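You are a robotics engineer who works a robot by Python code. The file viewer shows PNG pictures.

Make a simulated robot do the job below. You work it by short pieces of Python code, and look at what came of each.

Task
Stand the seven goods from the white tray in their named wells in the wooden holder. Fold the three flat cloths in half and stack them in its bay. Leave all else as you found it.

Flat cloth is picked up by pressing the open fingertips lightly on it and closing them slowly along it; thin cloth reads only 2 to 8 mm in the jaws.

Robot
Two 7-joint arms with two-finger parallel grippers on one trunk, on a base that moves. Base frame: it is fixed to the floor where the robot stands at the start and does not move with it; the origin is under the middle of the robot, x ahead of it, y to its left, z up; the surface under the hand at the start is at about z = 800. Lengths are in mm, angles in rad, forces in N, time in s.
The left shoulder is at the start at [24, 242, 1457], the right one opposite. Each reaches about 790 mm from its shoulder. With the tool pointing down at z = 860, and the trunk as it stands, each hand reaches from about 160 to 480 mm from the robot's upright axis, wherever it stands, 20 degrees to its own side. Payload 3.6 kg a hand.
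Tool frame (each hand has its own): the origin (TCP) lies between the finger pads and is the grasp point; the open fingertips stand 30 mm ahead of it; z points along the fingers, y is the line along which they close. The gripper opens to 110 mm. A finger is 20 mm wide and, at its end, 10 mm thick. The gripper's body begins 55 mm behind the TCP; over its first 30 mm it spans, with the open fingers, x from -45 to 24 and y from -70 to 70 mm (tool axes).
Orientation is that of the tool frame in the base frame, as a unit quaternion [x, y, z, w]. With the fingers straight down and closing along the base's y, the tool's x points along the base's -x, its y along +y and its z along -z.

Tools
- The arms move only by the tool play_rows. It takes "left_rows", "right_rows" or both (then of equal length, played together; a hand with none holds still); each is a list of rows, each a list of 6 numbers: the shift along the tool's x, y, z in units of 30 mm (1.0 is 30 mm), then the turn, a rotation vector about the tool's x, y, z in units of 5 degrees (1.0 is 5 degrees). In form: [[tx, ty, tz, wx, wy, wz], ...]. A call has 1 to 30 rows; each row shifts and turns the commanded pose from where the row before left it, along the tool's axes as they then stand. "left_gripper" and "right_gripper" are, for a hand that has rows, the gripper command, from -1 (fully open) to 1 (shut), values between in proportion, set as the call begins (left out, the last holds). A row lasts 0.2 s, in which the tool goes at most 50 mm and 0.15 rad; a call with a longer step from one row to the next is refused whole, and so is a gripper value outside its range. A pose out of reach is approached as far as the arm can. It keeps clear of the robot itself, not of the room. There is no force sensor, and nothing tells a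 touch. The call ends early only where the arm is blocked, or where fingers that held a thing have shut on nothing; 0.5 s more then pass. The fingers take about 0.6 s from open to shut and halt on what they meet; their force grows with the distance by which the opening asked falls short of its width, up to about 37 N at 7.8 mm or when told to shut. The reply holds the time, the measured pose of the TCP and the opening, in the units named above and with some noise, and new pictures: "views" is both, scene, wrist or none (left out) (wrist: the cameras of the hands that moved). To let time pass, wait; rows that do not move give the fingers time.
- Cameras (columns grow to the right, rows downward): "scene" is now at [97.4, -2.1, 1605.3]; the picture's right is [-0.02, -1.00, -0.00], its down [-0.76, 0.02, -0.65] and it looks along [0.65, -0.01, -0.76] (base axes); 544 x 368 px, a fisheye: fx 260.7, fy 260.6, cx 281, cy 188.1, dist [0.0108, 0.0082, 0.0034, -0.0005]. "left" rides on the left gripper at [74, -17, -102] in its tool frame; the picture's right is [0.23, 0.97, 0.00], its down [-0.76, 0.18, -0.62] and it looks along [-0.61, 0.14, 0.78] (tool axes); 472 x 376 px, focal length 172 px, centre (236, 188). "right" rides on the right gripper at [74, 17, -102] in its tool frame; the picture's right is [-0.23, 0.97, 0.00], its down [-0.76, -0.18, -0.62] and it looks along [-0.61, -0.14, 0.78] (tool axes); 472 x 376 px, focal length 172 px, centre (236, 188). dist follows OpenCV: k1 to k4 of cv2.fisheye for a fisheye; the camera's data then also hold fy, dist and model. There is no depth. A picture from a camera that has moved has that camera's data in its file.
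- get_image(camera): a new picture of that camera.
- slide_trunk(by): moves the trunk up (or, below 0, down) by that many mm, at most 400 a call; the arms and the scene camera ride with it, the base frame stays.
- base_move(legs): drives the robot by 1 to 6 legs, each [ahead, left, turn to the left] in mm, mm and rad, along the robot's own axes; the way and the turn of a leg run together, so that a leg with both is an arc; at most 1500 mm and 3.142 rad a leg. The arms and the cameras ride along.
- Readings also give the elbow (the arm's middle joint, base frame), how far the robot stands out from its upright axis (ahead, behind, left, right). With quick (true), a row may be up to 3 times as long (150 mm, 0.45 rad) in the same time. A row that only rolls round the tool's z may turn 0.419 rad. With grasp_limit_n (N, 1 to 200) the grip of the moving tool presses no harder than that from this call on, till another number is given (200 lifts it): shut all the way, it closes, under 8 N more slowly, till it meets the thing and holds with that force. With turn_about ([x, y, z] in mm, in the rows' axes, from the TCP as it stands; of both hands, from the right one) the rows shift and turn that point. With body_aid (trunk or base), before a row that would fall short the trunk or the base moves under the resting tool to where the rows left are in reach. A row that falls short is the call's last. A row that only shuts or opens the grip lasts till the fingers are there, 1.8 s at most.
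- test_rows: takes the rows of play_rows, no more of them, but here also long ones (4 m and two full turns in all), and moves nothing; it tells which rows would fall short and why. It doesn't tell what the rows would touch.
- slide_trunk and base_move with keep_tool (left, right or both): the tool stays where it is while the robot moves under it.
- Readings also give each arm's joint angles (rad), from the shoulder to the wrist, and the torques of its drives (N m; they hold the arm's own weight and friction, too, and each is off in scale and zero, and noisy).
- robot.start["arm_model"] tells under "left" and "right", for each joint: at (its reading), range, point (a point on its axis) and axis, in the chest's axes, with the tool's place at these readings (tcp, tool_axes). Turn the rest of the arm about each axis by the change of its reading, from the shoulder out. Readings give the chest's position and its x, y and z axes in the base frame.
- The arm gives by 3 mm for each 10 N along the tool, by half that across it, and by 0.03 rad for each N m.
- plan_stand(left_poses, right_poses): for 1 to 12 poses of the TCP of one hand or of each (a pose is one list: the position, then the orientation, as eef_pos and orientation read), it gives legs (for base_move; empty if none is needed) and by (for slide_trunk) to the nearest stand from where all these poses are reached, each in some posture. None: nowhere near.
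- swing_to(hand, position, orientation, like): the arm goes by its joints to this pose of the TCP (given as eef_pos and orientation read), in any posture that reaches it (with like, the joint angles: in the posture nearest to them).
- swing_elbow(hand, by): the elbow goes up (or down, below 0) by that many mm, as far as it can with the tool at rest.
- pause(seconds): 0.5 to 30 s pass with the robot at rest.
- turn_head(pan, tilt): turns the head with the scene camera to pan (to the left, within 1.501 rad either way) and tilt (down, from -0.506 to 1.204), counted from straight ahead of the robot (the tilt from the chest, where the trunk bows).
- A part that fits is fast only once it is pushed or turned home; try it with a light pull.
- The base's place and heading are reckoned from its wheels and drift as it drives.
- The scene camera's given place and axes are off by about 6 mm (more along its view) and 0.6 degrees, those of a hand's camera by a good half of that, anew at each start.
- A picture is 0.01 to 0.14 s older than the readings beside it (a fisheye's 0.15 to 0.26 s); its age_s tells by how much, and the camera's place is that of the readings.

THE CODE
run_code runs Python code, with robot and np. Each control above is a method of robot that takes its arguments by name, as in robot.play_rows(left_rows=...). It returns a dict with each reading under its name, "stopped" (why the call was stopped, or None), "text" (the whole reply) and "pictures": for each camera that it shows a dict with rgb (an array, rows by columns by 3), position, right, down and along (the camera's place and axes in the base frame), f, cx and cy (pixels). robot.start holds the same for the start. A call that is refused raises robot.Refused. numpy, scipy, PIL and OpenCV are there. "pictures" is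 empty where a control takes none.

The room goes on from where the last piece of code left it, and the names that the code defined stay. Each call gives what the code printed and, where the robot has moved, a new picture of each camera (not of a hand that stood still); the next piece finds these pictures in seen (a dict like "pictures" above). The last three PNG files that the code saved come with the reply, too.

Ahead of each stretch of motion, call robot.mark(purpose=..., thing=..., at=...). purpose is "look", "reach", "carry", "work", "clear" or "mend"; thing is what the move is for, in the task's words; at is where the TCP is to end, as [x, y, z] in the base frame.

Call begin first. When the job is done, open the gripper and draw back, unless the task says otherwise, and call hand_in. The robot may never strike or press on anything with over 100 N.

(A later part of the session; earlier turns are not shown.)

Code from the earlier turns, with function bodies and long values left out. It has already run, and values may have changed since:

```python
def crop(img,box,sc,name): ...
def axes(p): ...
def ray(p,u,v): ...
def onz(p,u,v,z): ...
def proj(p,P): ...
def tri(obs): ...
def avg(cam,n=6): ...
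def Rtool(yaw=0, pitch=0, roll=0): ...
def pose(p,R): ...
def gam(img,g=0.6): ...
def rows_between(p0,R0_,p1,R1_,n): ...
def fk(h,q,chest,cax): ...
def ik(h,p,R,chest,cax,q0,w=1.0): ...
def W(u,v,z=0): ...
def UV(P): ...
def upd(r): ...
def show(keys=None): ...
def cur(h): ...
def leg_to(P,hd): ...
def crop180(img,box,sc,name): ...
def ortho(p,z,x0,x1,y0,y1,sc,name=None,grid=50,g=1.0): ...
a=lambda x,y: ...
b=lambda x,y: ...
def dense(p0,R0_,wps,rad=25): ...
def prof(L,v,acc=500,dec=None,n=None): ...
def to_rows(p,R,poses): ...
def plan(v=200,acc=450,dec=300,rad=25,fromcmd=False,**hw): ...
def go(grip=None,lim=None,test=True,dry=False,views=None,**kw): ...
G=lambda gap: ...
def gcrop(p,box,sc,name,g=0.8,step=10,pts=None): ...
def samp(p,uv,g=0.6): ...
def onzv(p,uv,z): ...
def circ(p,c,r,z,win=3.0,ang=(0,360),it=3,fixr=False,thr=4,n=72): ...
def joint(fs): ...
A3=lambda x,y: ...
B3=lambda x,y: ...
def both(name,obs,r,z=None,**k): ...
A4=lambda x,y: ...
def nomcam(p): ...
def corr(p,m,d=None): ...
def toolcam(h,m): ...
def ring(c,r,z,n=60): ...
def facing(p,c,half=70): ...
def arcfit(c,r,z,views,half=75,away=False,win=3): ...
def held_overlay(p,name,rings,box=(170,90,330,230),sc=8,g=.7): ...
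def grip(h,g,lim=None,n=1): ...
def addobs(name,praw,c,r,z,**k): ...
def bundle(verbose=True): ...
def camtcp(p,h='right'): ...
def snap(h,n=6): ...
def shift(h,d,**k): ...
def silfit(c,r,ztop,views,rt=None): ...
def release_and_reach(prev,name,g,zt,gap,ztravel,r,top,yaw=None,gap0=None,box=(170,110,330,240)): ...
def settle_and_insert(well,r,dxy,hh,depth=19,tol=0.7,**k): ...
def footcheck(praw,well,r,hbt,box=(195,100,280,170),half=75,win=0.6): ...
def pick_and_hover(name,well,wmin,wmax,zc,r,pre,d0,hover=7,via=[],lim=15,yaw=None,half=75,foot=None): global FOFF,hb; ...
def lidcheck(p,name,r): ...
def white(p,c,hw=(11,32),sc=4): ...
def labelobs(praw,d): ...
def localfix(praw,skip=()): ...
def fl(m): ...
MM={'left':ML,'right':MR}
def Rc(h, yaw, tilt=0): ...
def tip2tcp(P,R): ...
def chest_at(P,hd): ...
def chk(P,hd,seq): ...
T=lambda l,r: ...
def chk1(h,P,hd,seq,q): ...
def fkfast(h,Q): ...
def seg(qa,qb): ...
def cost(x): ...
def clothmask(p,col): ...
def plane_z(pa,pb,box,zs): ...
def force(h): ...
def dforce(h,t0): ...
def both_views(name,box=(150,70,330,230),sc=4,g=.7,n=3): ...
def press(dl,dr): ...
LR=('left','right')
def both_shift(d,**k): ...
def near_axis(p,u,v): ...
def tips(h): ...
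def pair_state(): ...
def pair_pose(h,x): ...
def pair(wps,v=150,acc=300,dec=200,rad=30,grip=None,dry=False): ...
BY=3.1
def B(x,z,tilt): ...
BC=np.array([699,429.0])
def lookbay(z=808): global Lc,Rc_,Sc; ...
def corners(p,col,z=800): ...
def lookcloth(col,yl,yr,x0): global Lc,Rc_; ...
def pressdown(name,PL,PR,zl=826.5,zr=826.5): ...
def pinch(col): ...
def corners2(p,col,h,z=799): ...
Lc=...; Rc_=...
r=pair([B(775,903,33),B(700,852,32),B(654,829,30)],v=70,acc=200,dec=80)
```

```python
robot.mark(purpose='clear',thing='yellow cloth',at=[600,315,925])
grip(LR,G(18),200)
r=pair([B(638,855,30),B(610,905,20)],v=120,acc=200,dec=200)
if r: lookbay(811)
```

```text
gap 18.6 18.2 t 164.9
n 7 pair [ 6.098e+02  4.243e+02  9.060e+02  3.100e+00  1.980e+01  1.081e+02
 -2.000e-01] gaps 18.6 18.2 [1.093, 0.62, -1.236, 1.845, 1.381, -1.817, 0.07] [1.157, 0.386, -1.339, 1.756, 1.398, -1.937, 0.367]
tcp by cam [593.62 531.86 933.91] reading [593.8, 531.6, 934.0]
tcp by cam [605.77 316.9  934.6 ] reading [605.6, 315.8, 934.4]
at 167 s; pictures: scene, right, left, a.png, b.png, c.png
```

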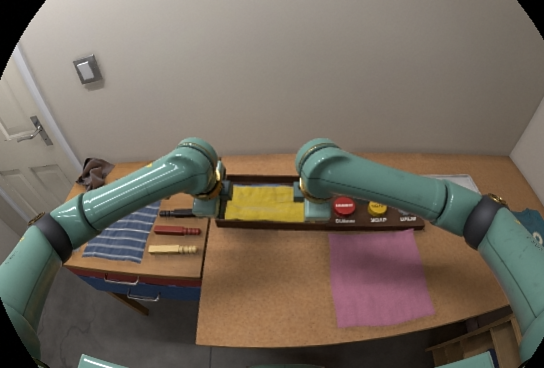

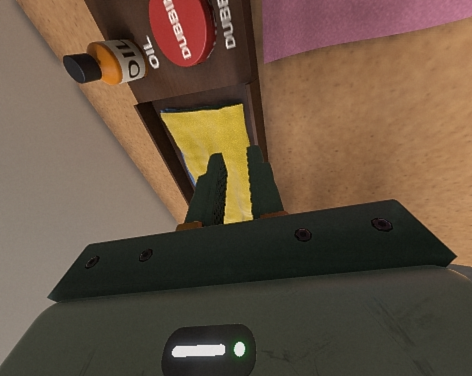

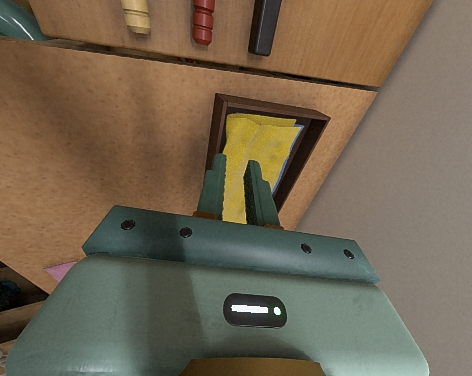

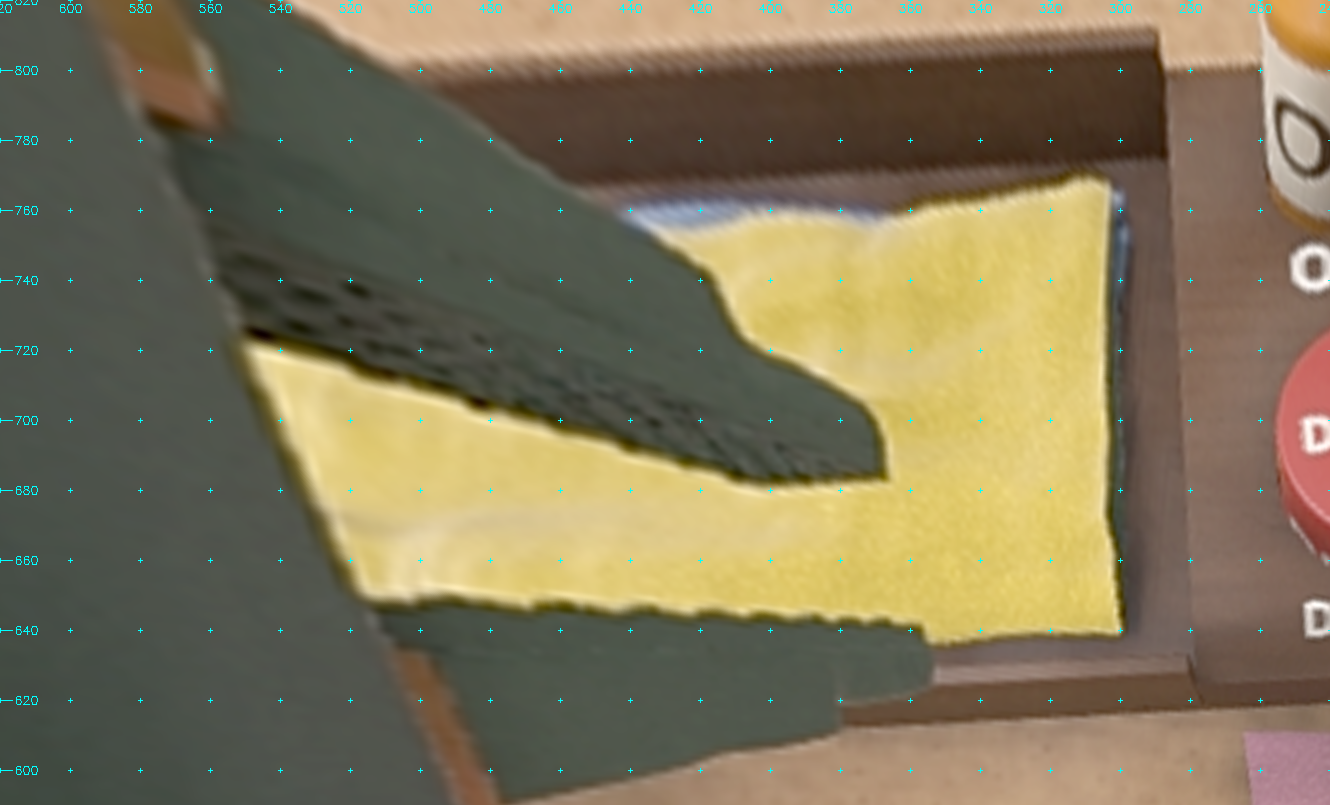

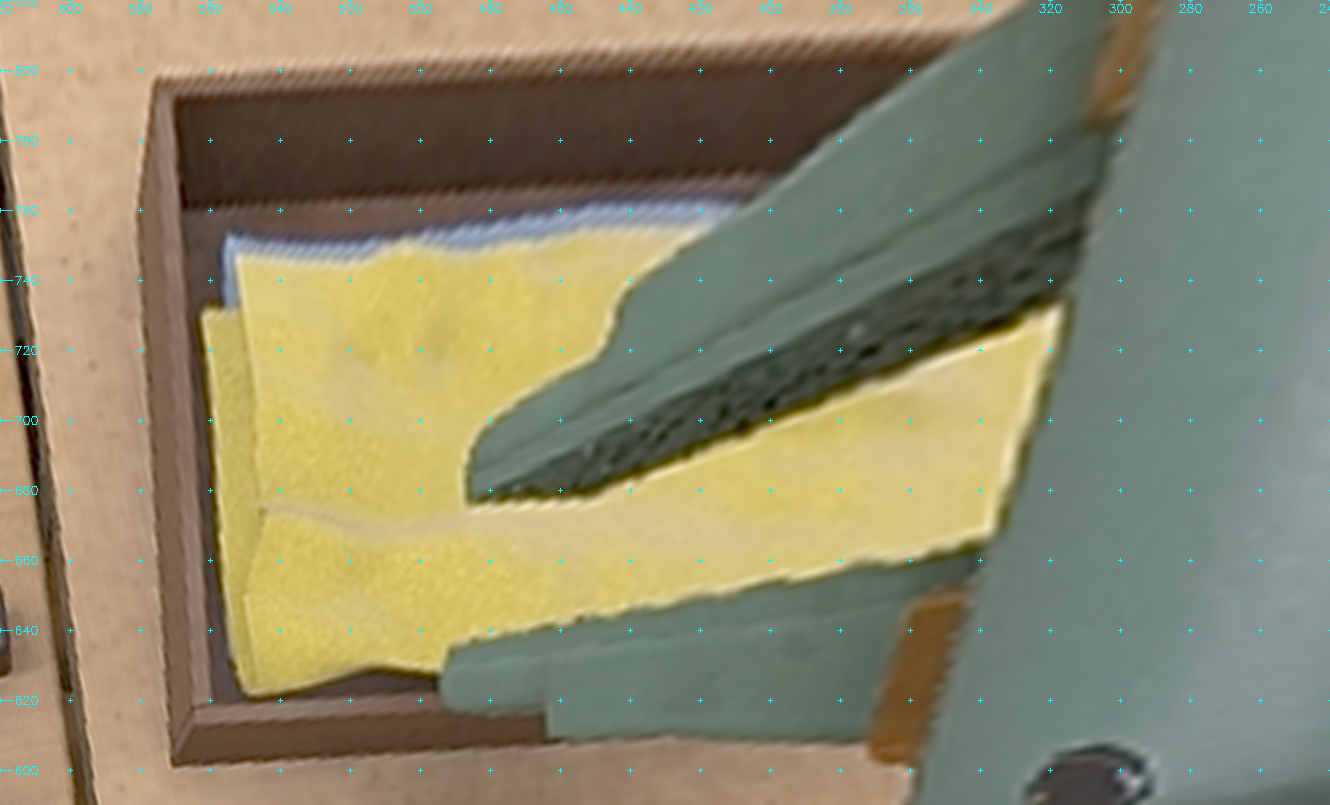

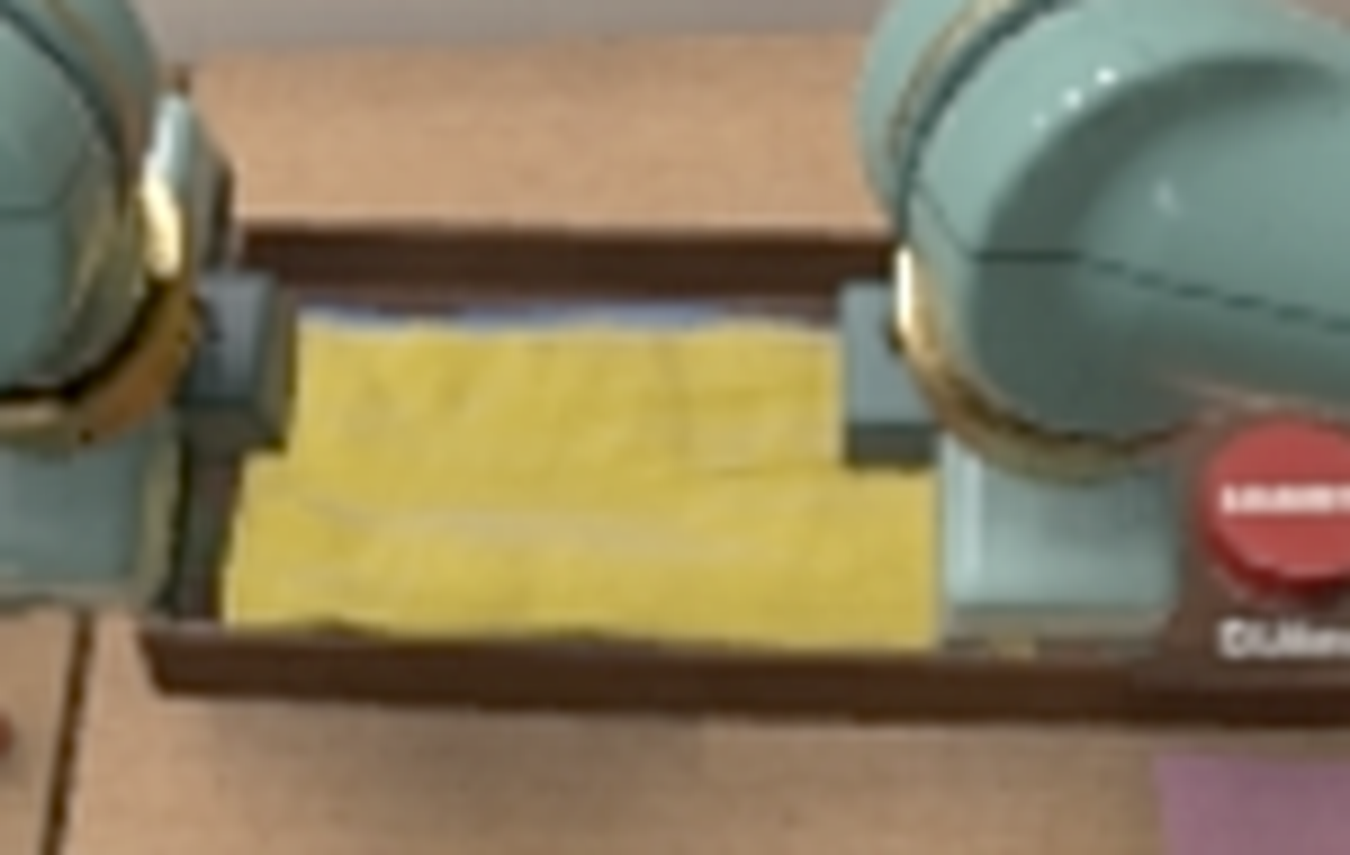

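```python
gcrop(Lc,(205,100,315,180),12,'b.png',g=.9,step=5)
robot.mark(purpose='reach',thing='pink cloth',at=[513,30,900])
r=pair([[545,300,895,4,8],[502,136,868,6.0,0,107.5]],v=220,acc=400,dec=300,grip=G(44))
if r: lookcloth('pink',255,10,350)
```

```text
n 11 pair [ 5.021e+02  1.350e+02  8.673e+02  5.400e+00  0.000e+00  1.078e+02
 -5.000e-01] gaps 43.3 44.5 [1.126, -0.183, -1.457, 1.337, 1.66, -2.009, 0.572] [0.911, 1.237, -1.206, 2.058, 1.674, -1.63, -0.269]
tcp by cam [491.52 242.61 896.94] reading [491.9, 242.3, 896.8]
tcp by cam [512.6   29.   897.71] reading [512.3, 27.7, 897.7]
R {'farL': array([589.4, 193.4]), 'farR': array([642.8,  23.1]), 'nearL': array([370.1, 169.7]), 'nearR': array([390.1,  -3.4])}
L {'farL': array([611.7, 269.5]), 'farR': array([592.3,  98.6]), 'nearL': array([440.9, 248.6]), 'nearR': array([487. ,  92.9])}
at 169 s; pictures: scene, right, left, b.png, a.png
```

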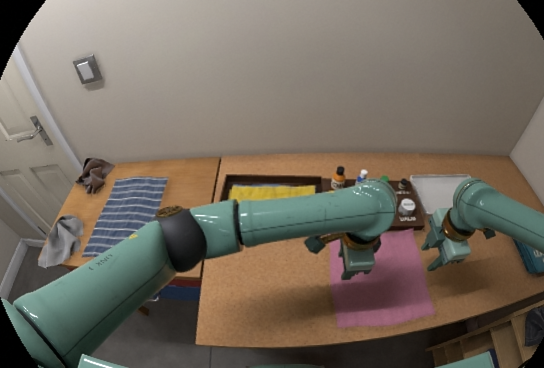

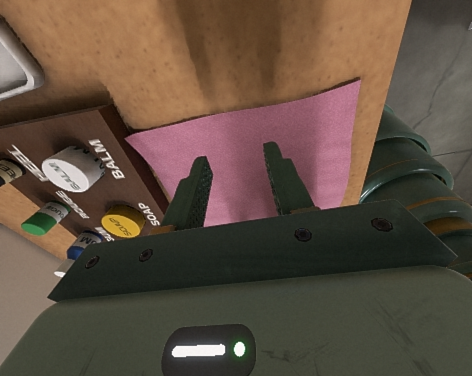

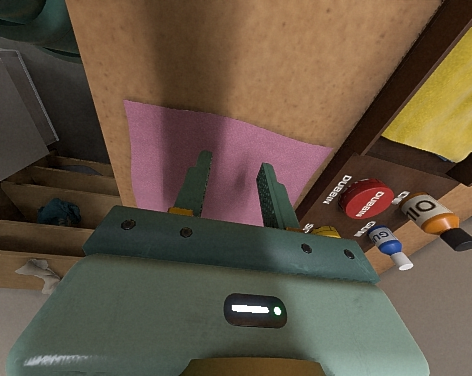

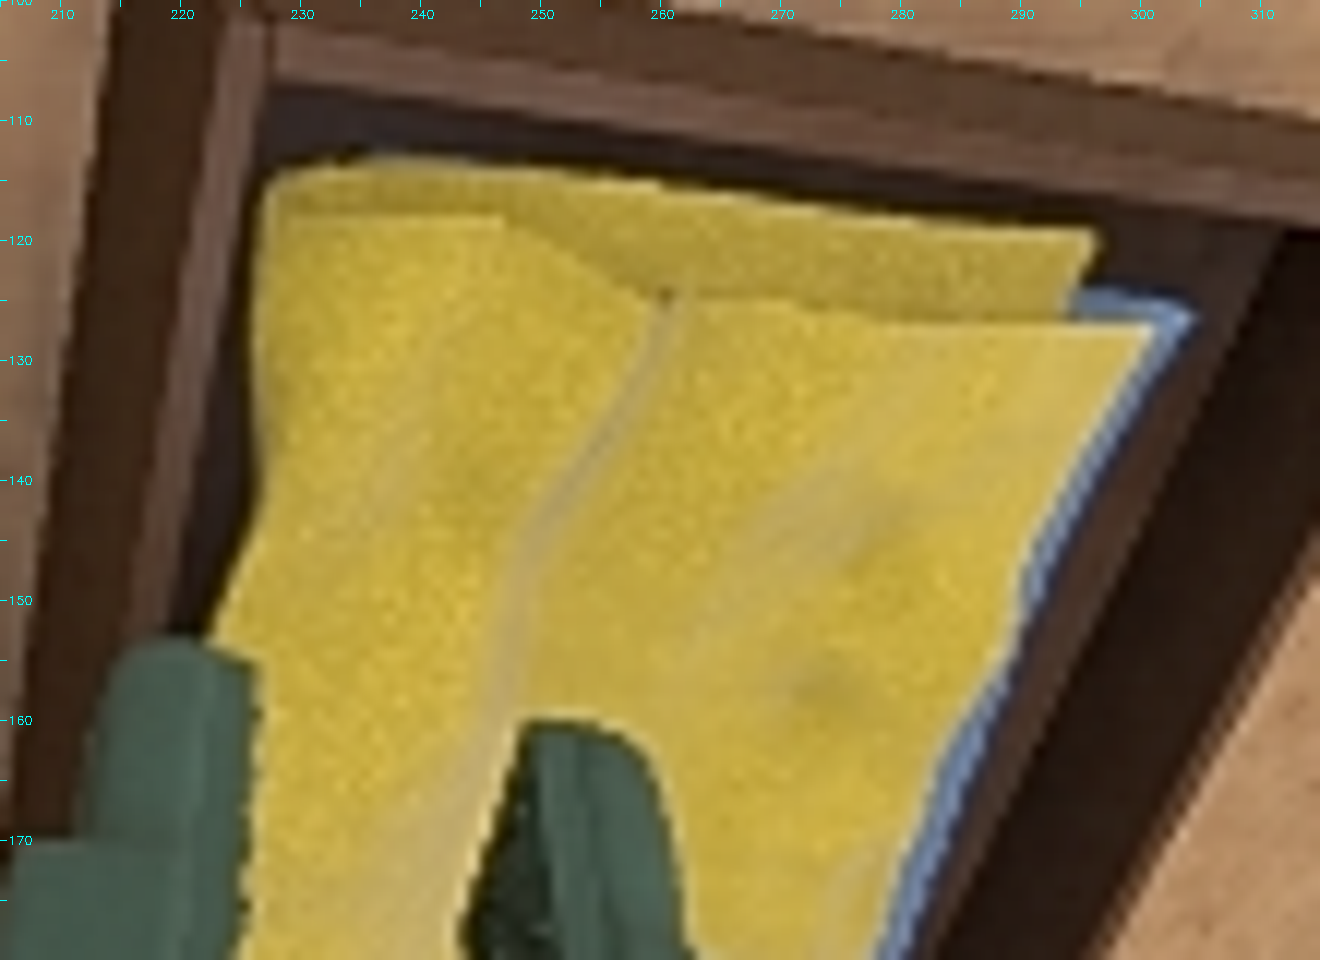

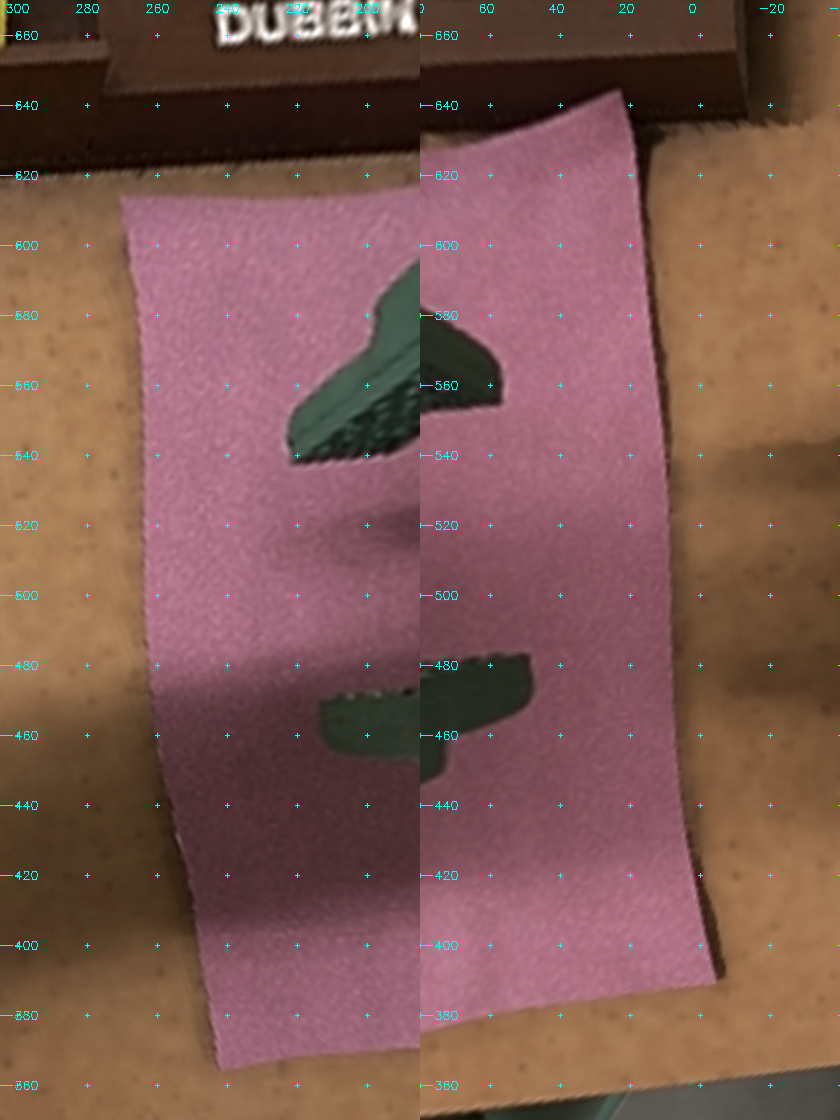

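```python
print(cur('left'),cur('right'))
```

```text
(array([491.51531904, 242.60886244, 896.93921376]), array([[-1.09109095e-01,  9.94029555e-01,  6.70730574e-04],
       [ 9.94029337e-01,  1.09109660e-01, -8.71742906e-04],
       [-9.39721397e-04,  5.71610788e-04, -9.99999395e-01]])) (array([512.59690835,  28.99984666, 897.70776715]), array([[ 1.01963954e-01, -9.94788005e-01,  4.20873779e-04],
       [-9.94787221e-01, -1.01964416e-01, -1.28173268e-03],
       [ 1.31796645e-03, -2.87989324e-04, -9.99999090e-01]]))
at 169 s; pictures: none, as the robot has not moved
```

```python
PL=(490.5,242.5);PR=(513,28.5)
r=pressdown('pink cloth',PL,PR,zl=827,zr=827)
print(cur('left')[0],cur('right')[0])
```

```text
right n 8 pos [512.7  27.8 829.4] err [-0.3 -0.7  2.4] rot [-0.2 -0.2 -0.2] gap 44.1 q [0.794, 1.147, -1.239, 1.911, 1.496, -1.473, -0.356] elb [323.9, -164.0, 1126.0]
left n 8 pos [491.6 241.8 828.3] err [ 1.1 -0.7  1.3] rot [ 0.2  0.  -0.2] gap 43.3 q [1.009, -0.209, -1.499, 1.171, 1.461, -1.824, 0.382] elb [386.9, 509.1, 1056.0]
[491.6 241.8 828.3] [512.7  27.8 829.4]
at 171 s; pictures: scene, right, left, a.png
```

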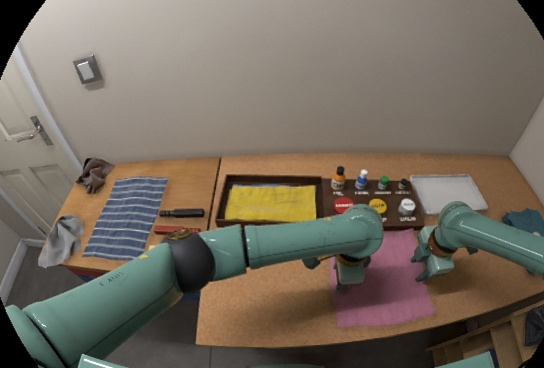

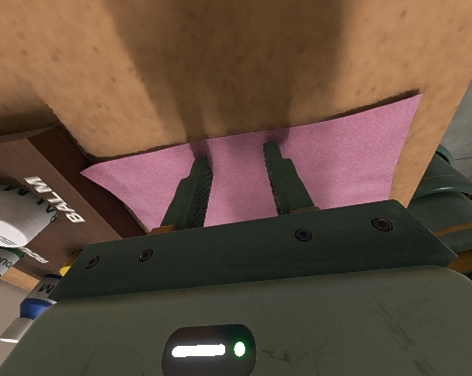

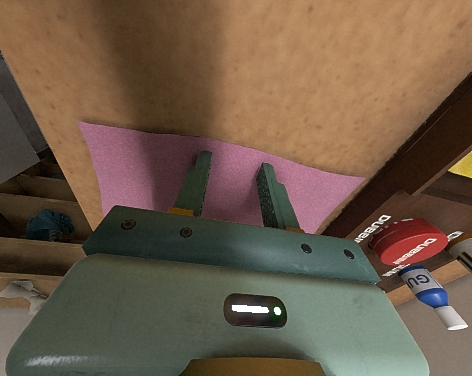

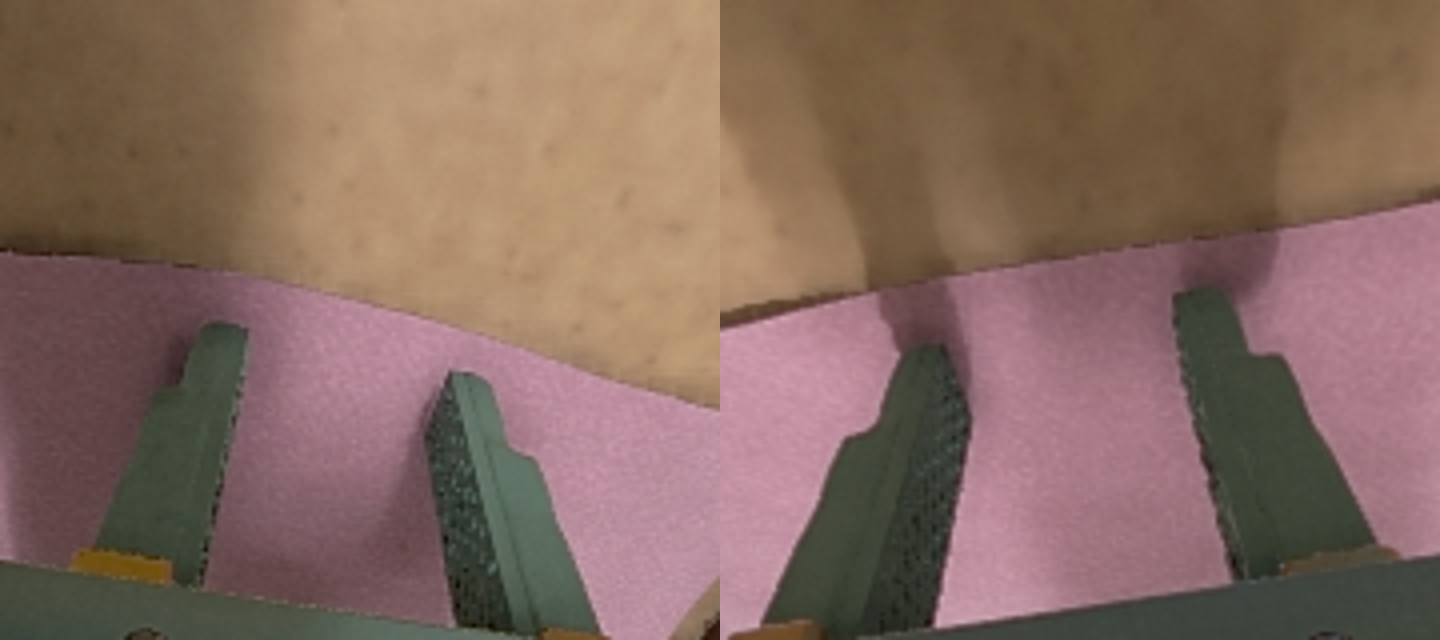

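```python
grip(LR,G(32),20); grip(LR,G(20))
ps=both_views('a.png')
for h,p in zip(LR,ps):
    c=corners2(corr(p,MM[h]),'pink',h);t=tips(h)
    print(h,np.round(t,1),c,'free far/near',[round(float((x-t[:2])@[np.cos(.11),np.sin(.11)]),1) for x in c])
```

```text
gap 30.8 31.9 t 172.2
gap 18.2 19.8 t 173.2
left [490.5 241.6 798.2] [array([600.8, 268.1]), array([377.1, 242.8])] free far/near [112.5, -112.6]
right [511.4  28.4 799. ] [array([626. ,  17.6]), array([400. ,  -1.8])] free far/near [112.7, -114.1]
at 173 s; pictures: scene, right, left, a.png
```

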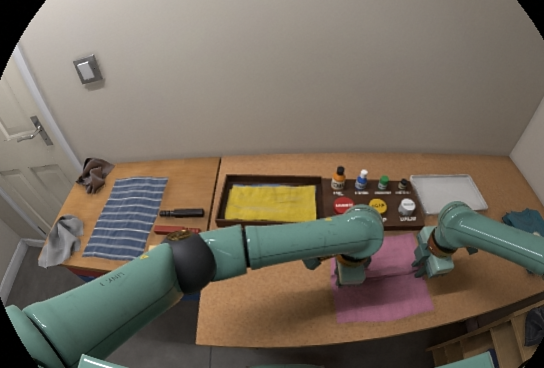

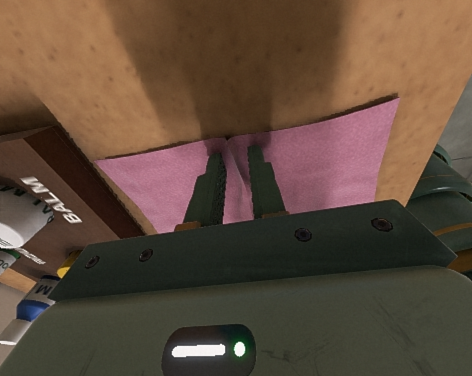

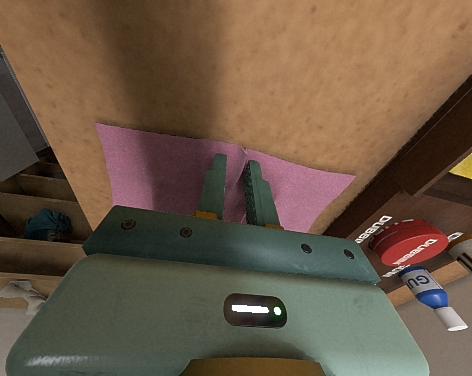

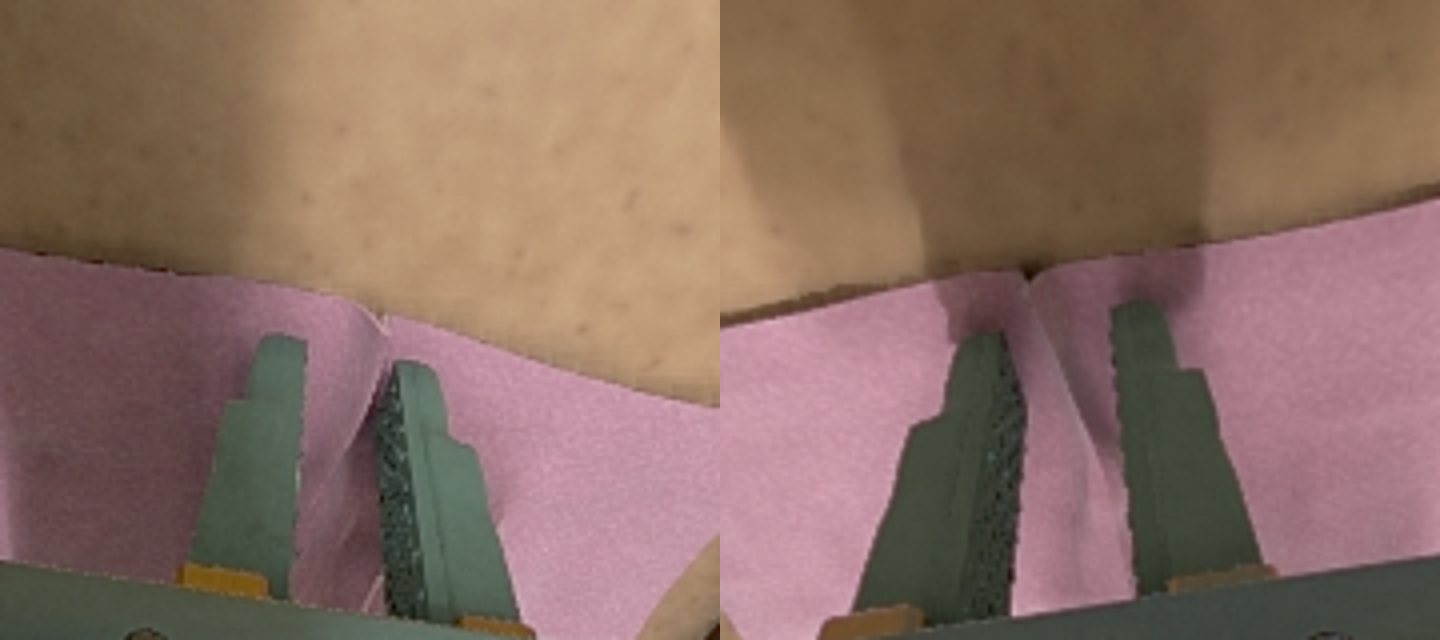

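```python
grip(LR,1,25)
ps=both_views('a.png')
for h,p in zip(LR,ps):
    c=corners2(corr(p,MM[h]),'pink',h);t=tips(h)
    print(h,np.round(t,1),c,'free far/near',[round(float((x-t[:2])@[np.cos(.11),np.sin(.11)]),1) for x in c])
print(pair_state())
```

```text
gap 2.3 2.3 t 174.7
left [491.  241.8 798.1] [array([597.7, 268.4]), array([381.7, 242.1])] free far/near [108.9, -108.7]
right [512.4  28.2 799. ] [array([624.1,  18.3]), array([408.2,  -2. ])] free far/near [109.9, -106.9]
[ 5.01745479e+02  1.34984653e+02  7.98550420e+02  5.71939643e+00
 -6.19554684e-02  1.07359261e+02 -4.49640404e-01]
at 175 s; pictures: scene, right, left, a.png
```

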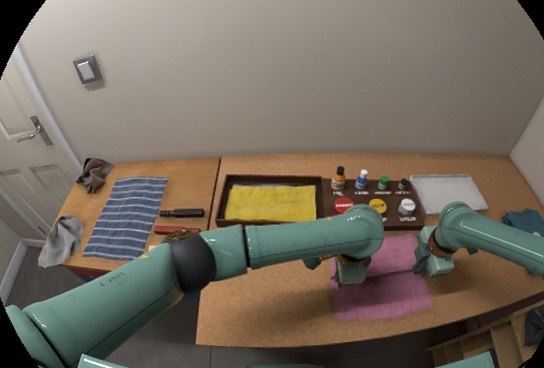

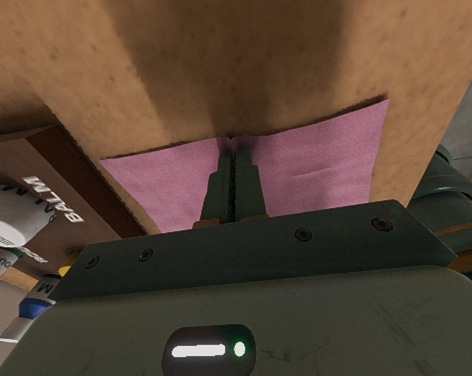

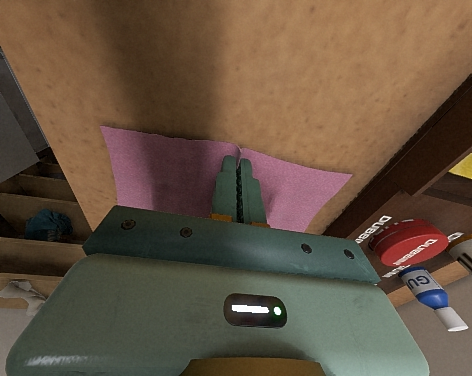

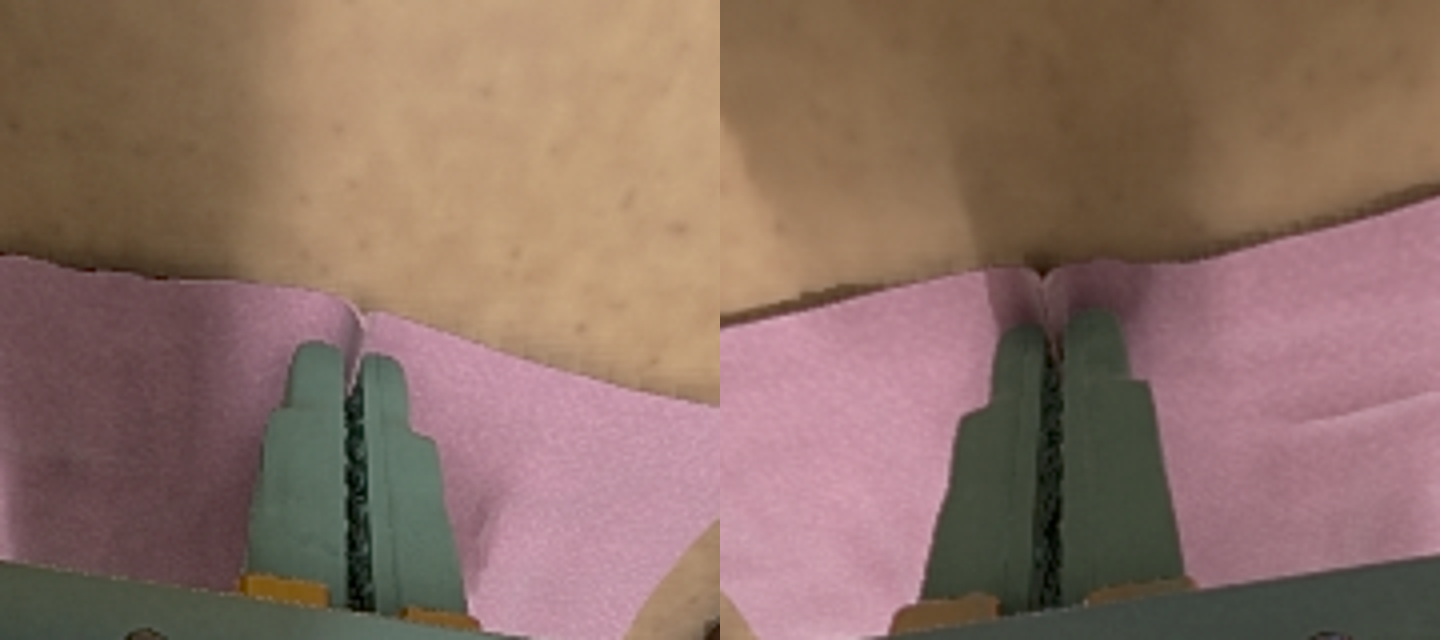

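```python
robot.mark(purpose='work',thing='pink cloth: lift by its midline to fold it in half',at=[513,28,984])
both_shift([0,0,155],v=110,acc=250,dec=200)
ps=both_views('a.png',box=(130,40,350,240),sc=3)
print(pair_state())
```

```text
left n 10 pos [491.5 241.8 982.2] err [ 0.4  0.2 -0.9] rot [-0.2  0.1  0. ] gap 2.3 q [1.306, -0.183, -1.405, 1.443, 1.937, -2.175, 0.756] elb [432.9, 521.9, 1134.0]
right n 10 pos [512.1  27.9 982.6] err [-0.3 -0.3 -1.4] rot [0.2 0.1 0.1] gap 2.3 q [1.079, 1.307, -1.131, 2.164, 1.962, -1.861, -0.157] elb [316.1, -185.9, 1188.9]
[ 5.01753188e+02  1.34932472e+02  9.52400180e+02  5.52360755e+00
 -1.54792633e-01  1.07446635e+02 -1.99940155e-01]
at 178 s; pictures: scene, right, left, a.png
```

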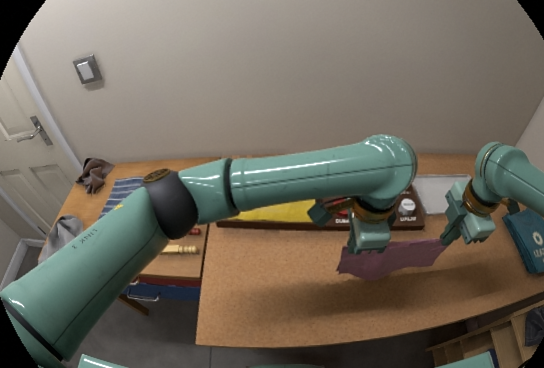

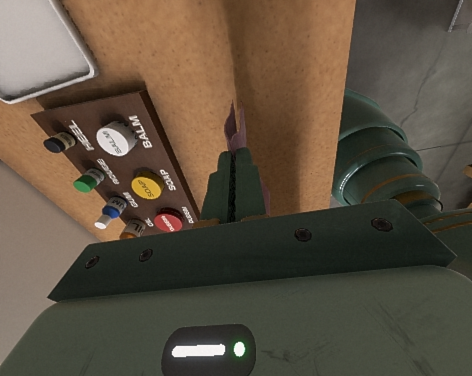

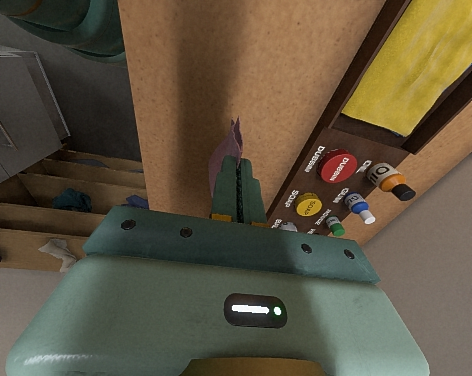

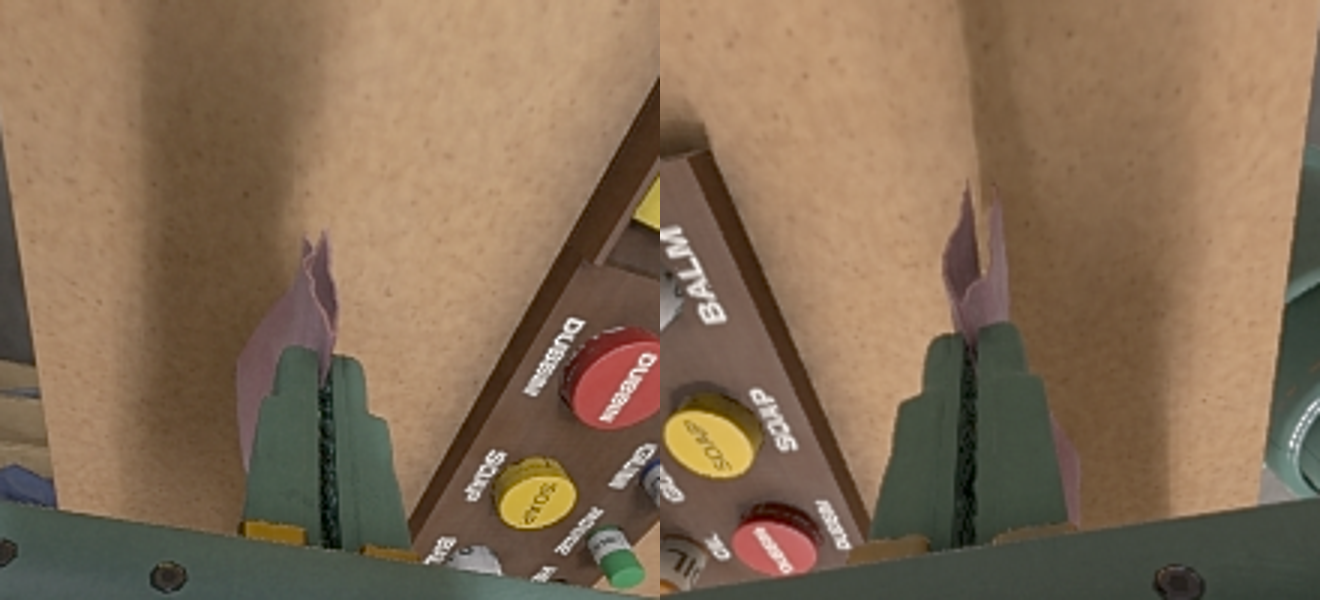

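```python
pair([[565,410,968,BY,8],B(700,968,22),B(814,965,33),B(815,928,33)],v=170,dec=150,dry=True)
print(BC,BY)
```

```text
TEST 21 every row is in reach
[699. 429.] 3.1
at 178 s; pictures: scene
```

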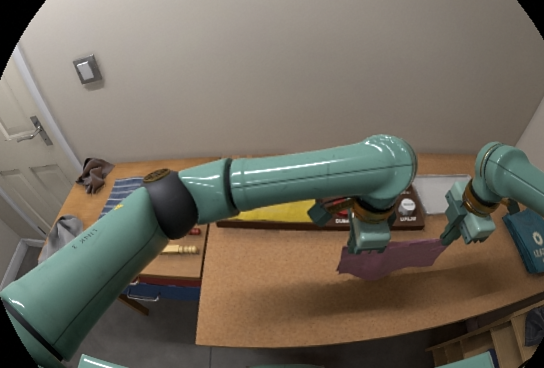

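```python
robot.mark(purpose='carry',thing='pink cloth: folded, to the stack in the bay',at=[805,328,953])
pair([[565,410,968,BY,8],B(700,968,22),B(814,965,33),B(815,928,33)],v=170,dec=150)
ps=both_views('a.png',box=(110,20,370,240),sc=3)
crop(gam(avg('scene',3)['rgb'],.7),(200,130,350,245),8,'c.png')
```

```text
n 21 pair [8.157e+02 4.350e+02 9.284e+02 3.200e+00 3.300e+01 1.082e+02 5.000e-01] gaps 2.3 2.3 [1.216, 0.215, -1.026, 0.939, 1.021, -1.337, -0.597] [1.312, 0.084, -1.258, 0.853, 1.063, -1.342, -0.316]
at 183 s; pictures: scene, right, left, a.png, c.png
```

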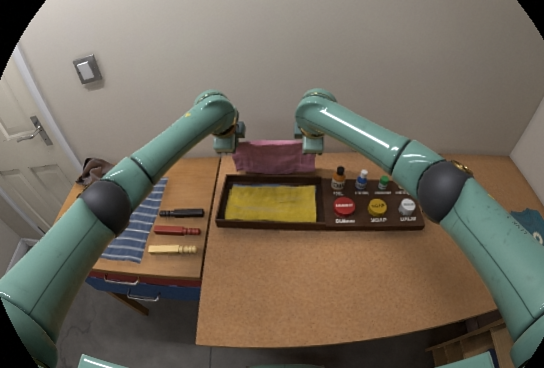

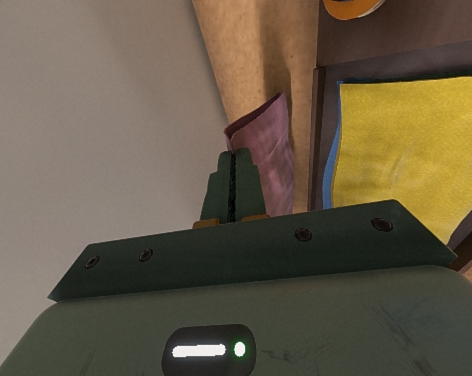

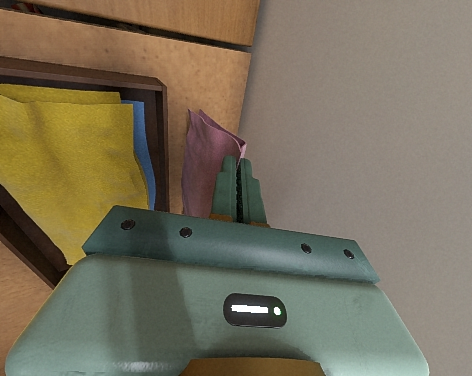

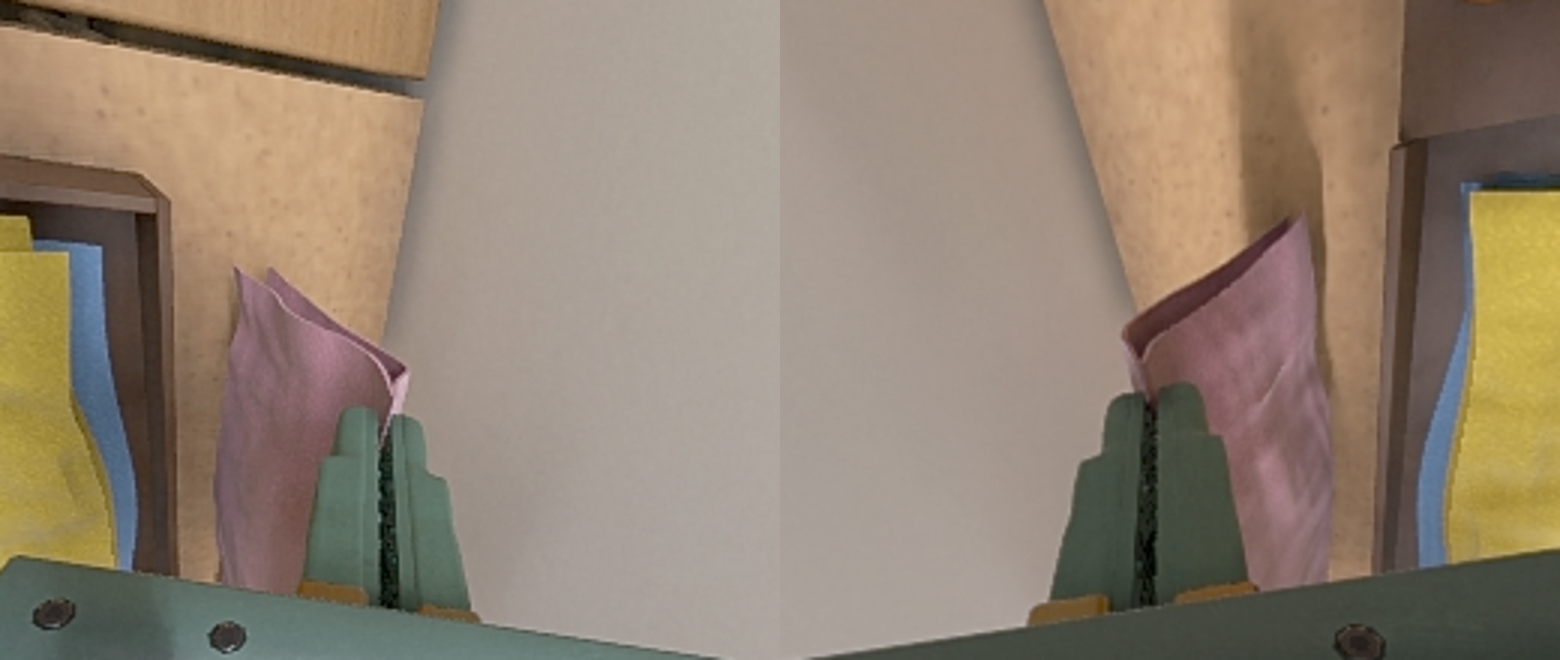

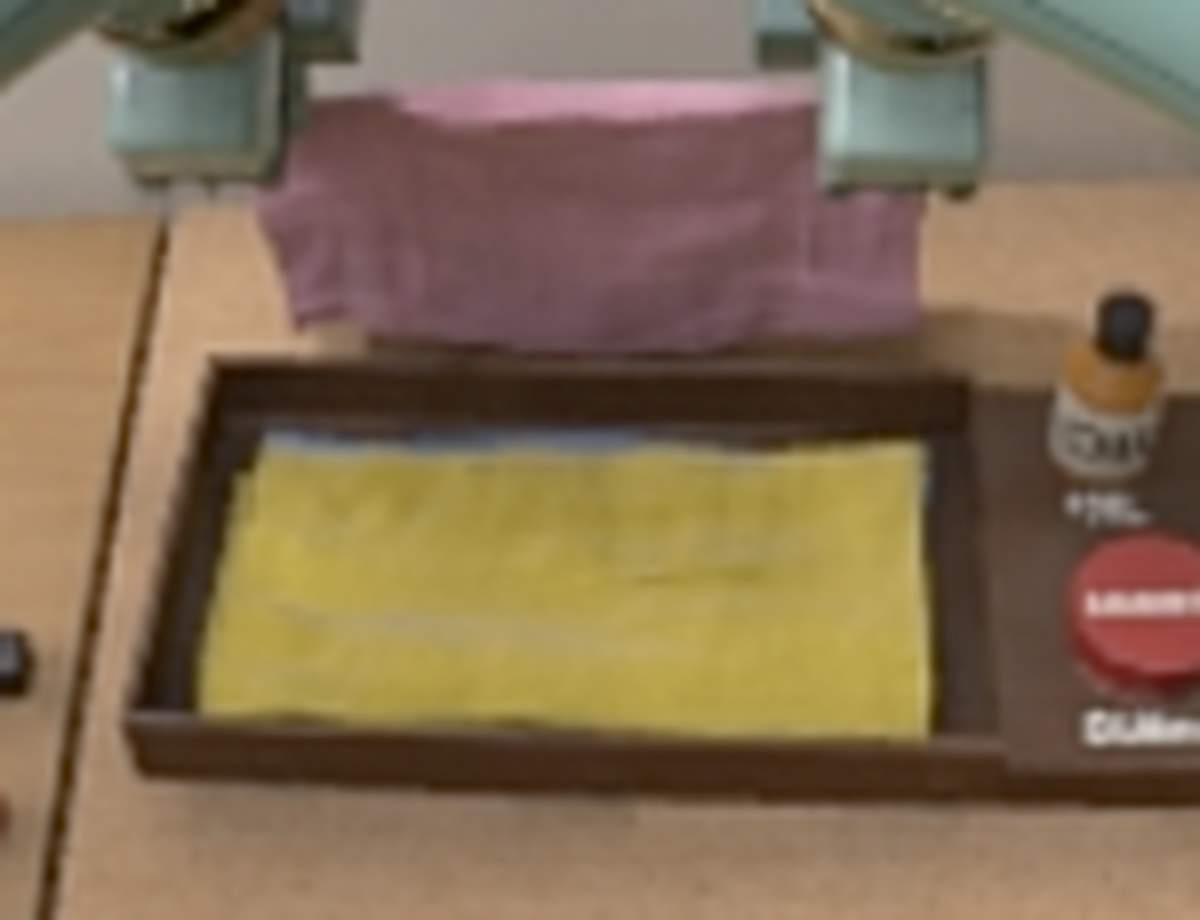

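```python
robot.mark(purpose='carry',thing='pink cloth: lay it flat on the stack in the bay',at=[645,319,858])
pair([B(775,905,33),B(700,855,32),B(654,832,30)],v=70,acc=200,dec=80)
lookbay(817)
```

```text
n 17 pair [6.538e+02 4.265e+02 8.318e+02 3.200e+00 2.990e+01 1.083e+02 5.000e-01] gaps 2.3 2.3 [0.829, 0.511, -1.089, 1.641, 0.887, -1.517, -0.187] [1.011, 0.339, -1.375, 1.552, 0.922, -1.602, 0.188]
tcp by cam [632.77 534.3  858.33] reading [632.9, 533.9, 858.3]
tcp by cam [645.01 318.42 857.69] reading [644.7, 317.5, 857.2]
at 187 s; pictures: scene, right, left, a.png, b.png, c.png
```

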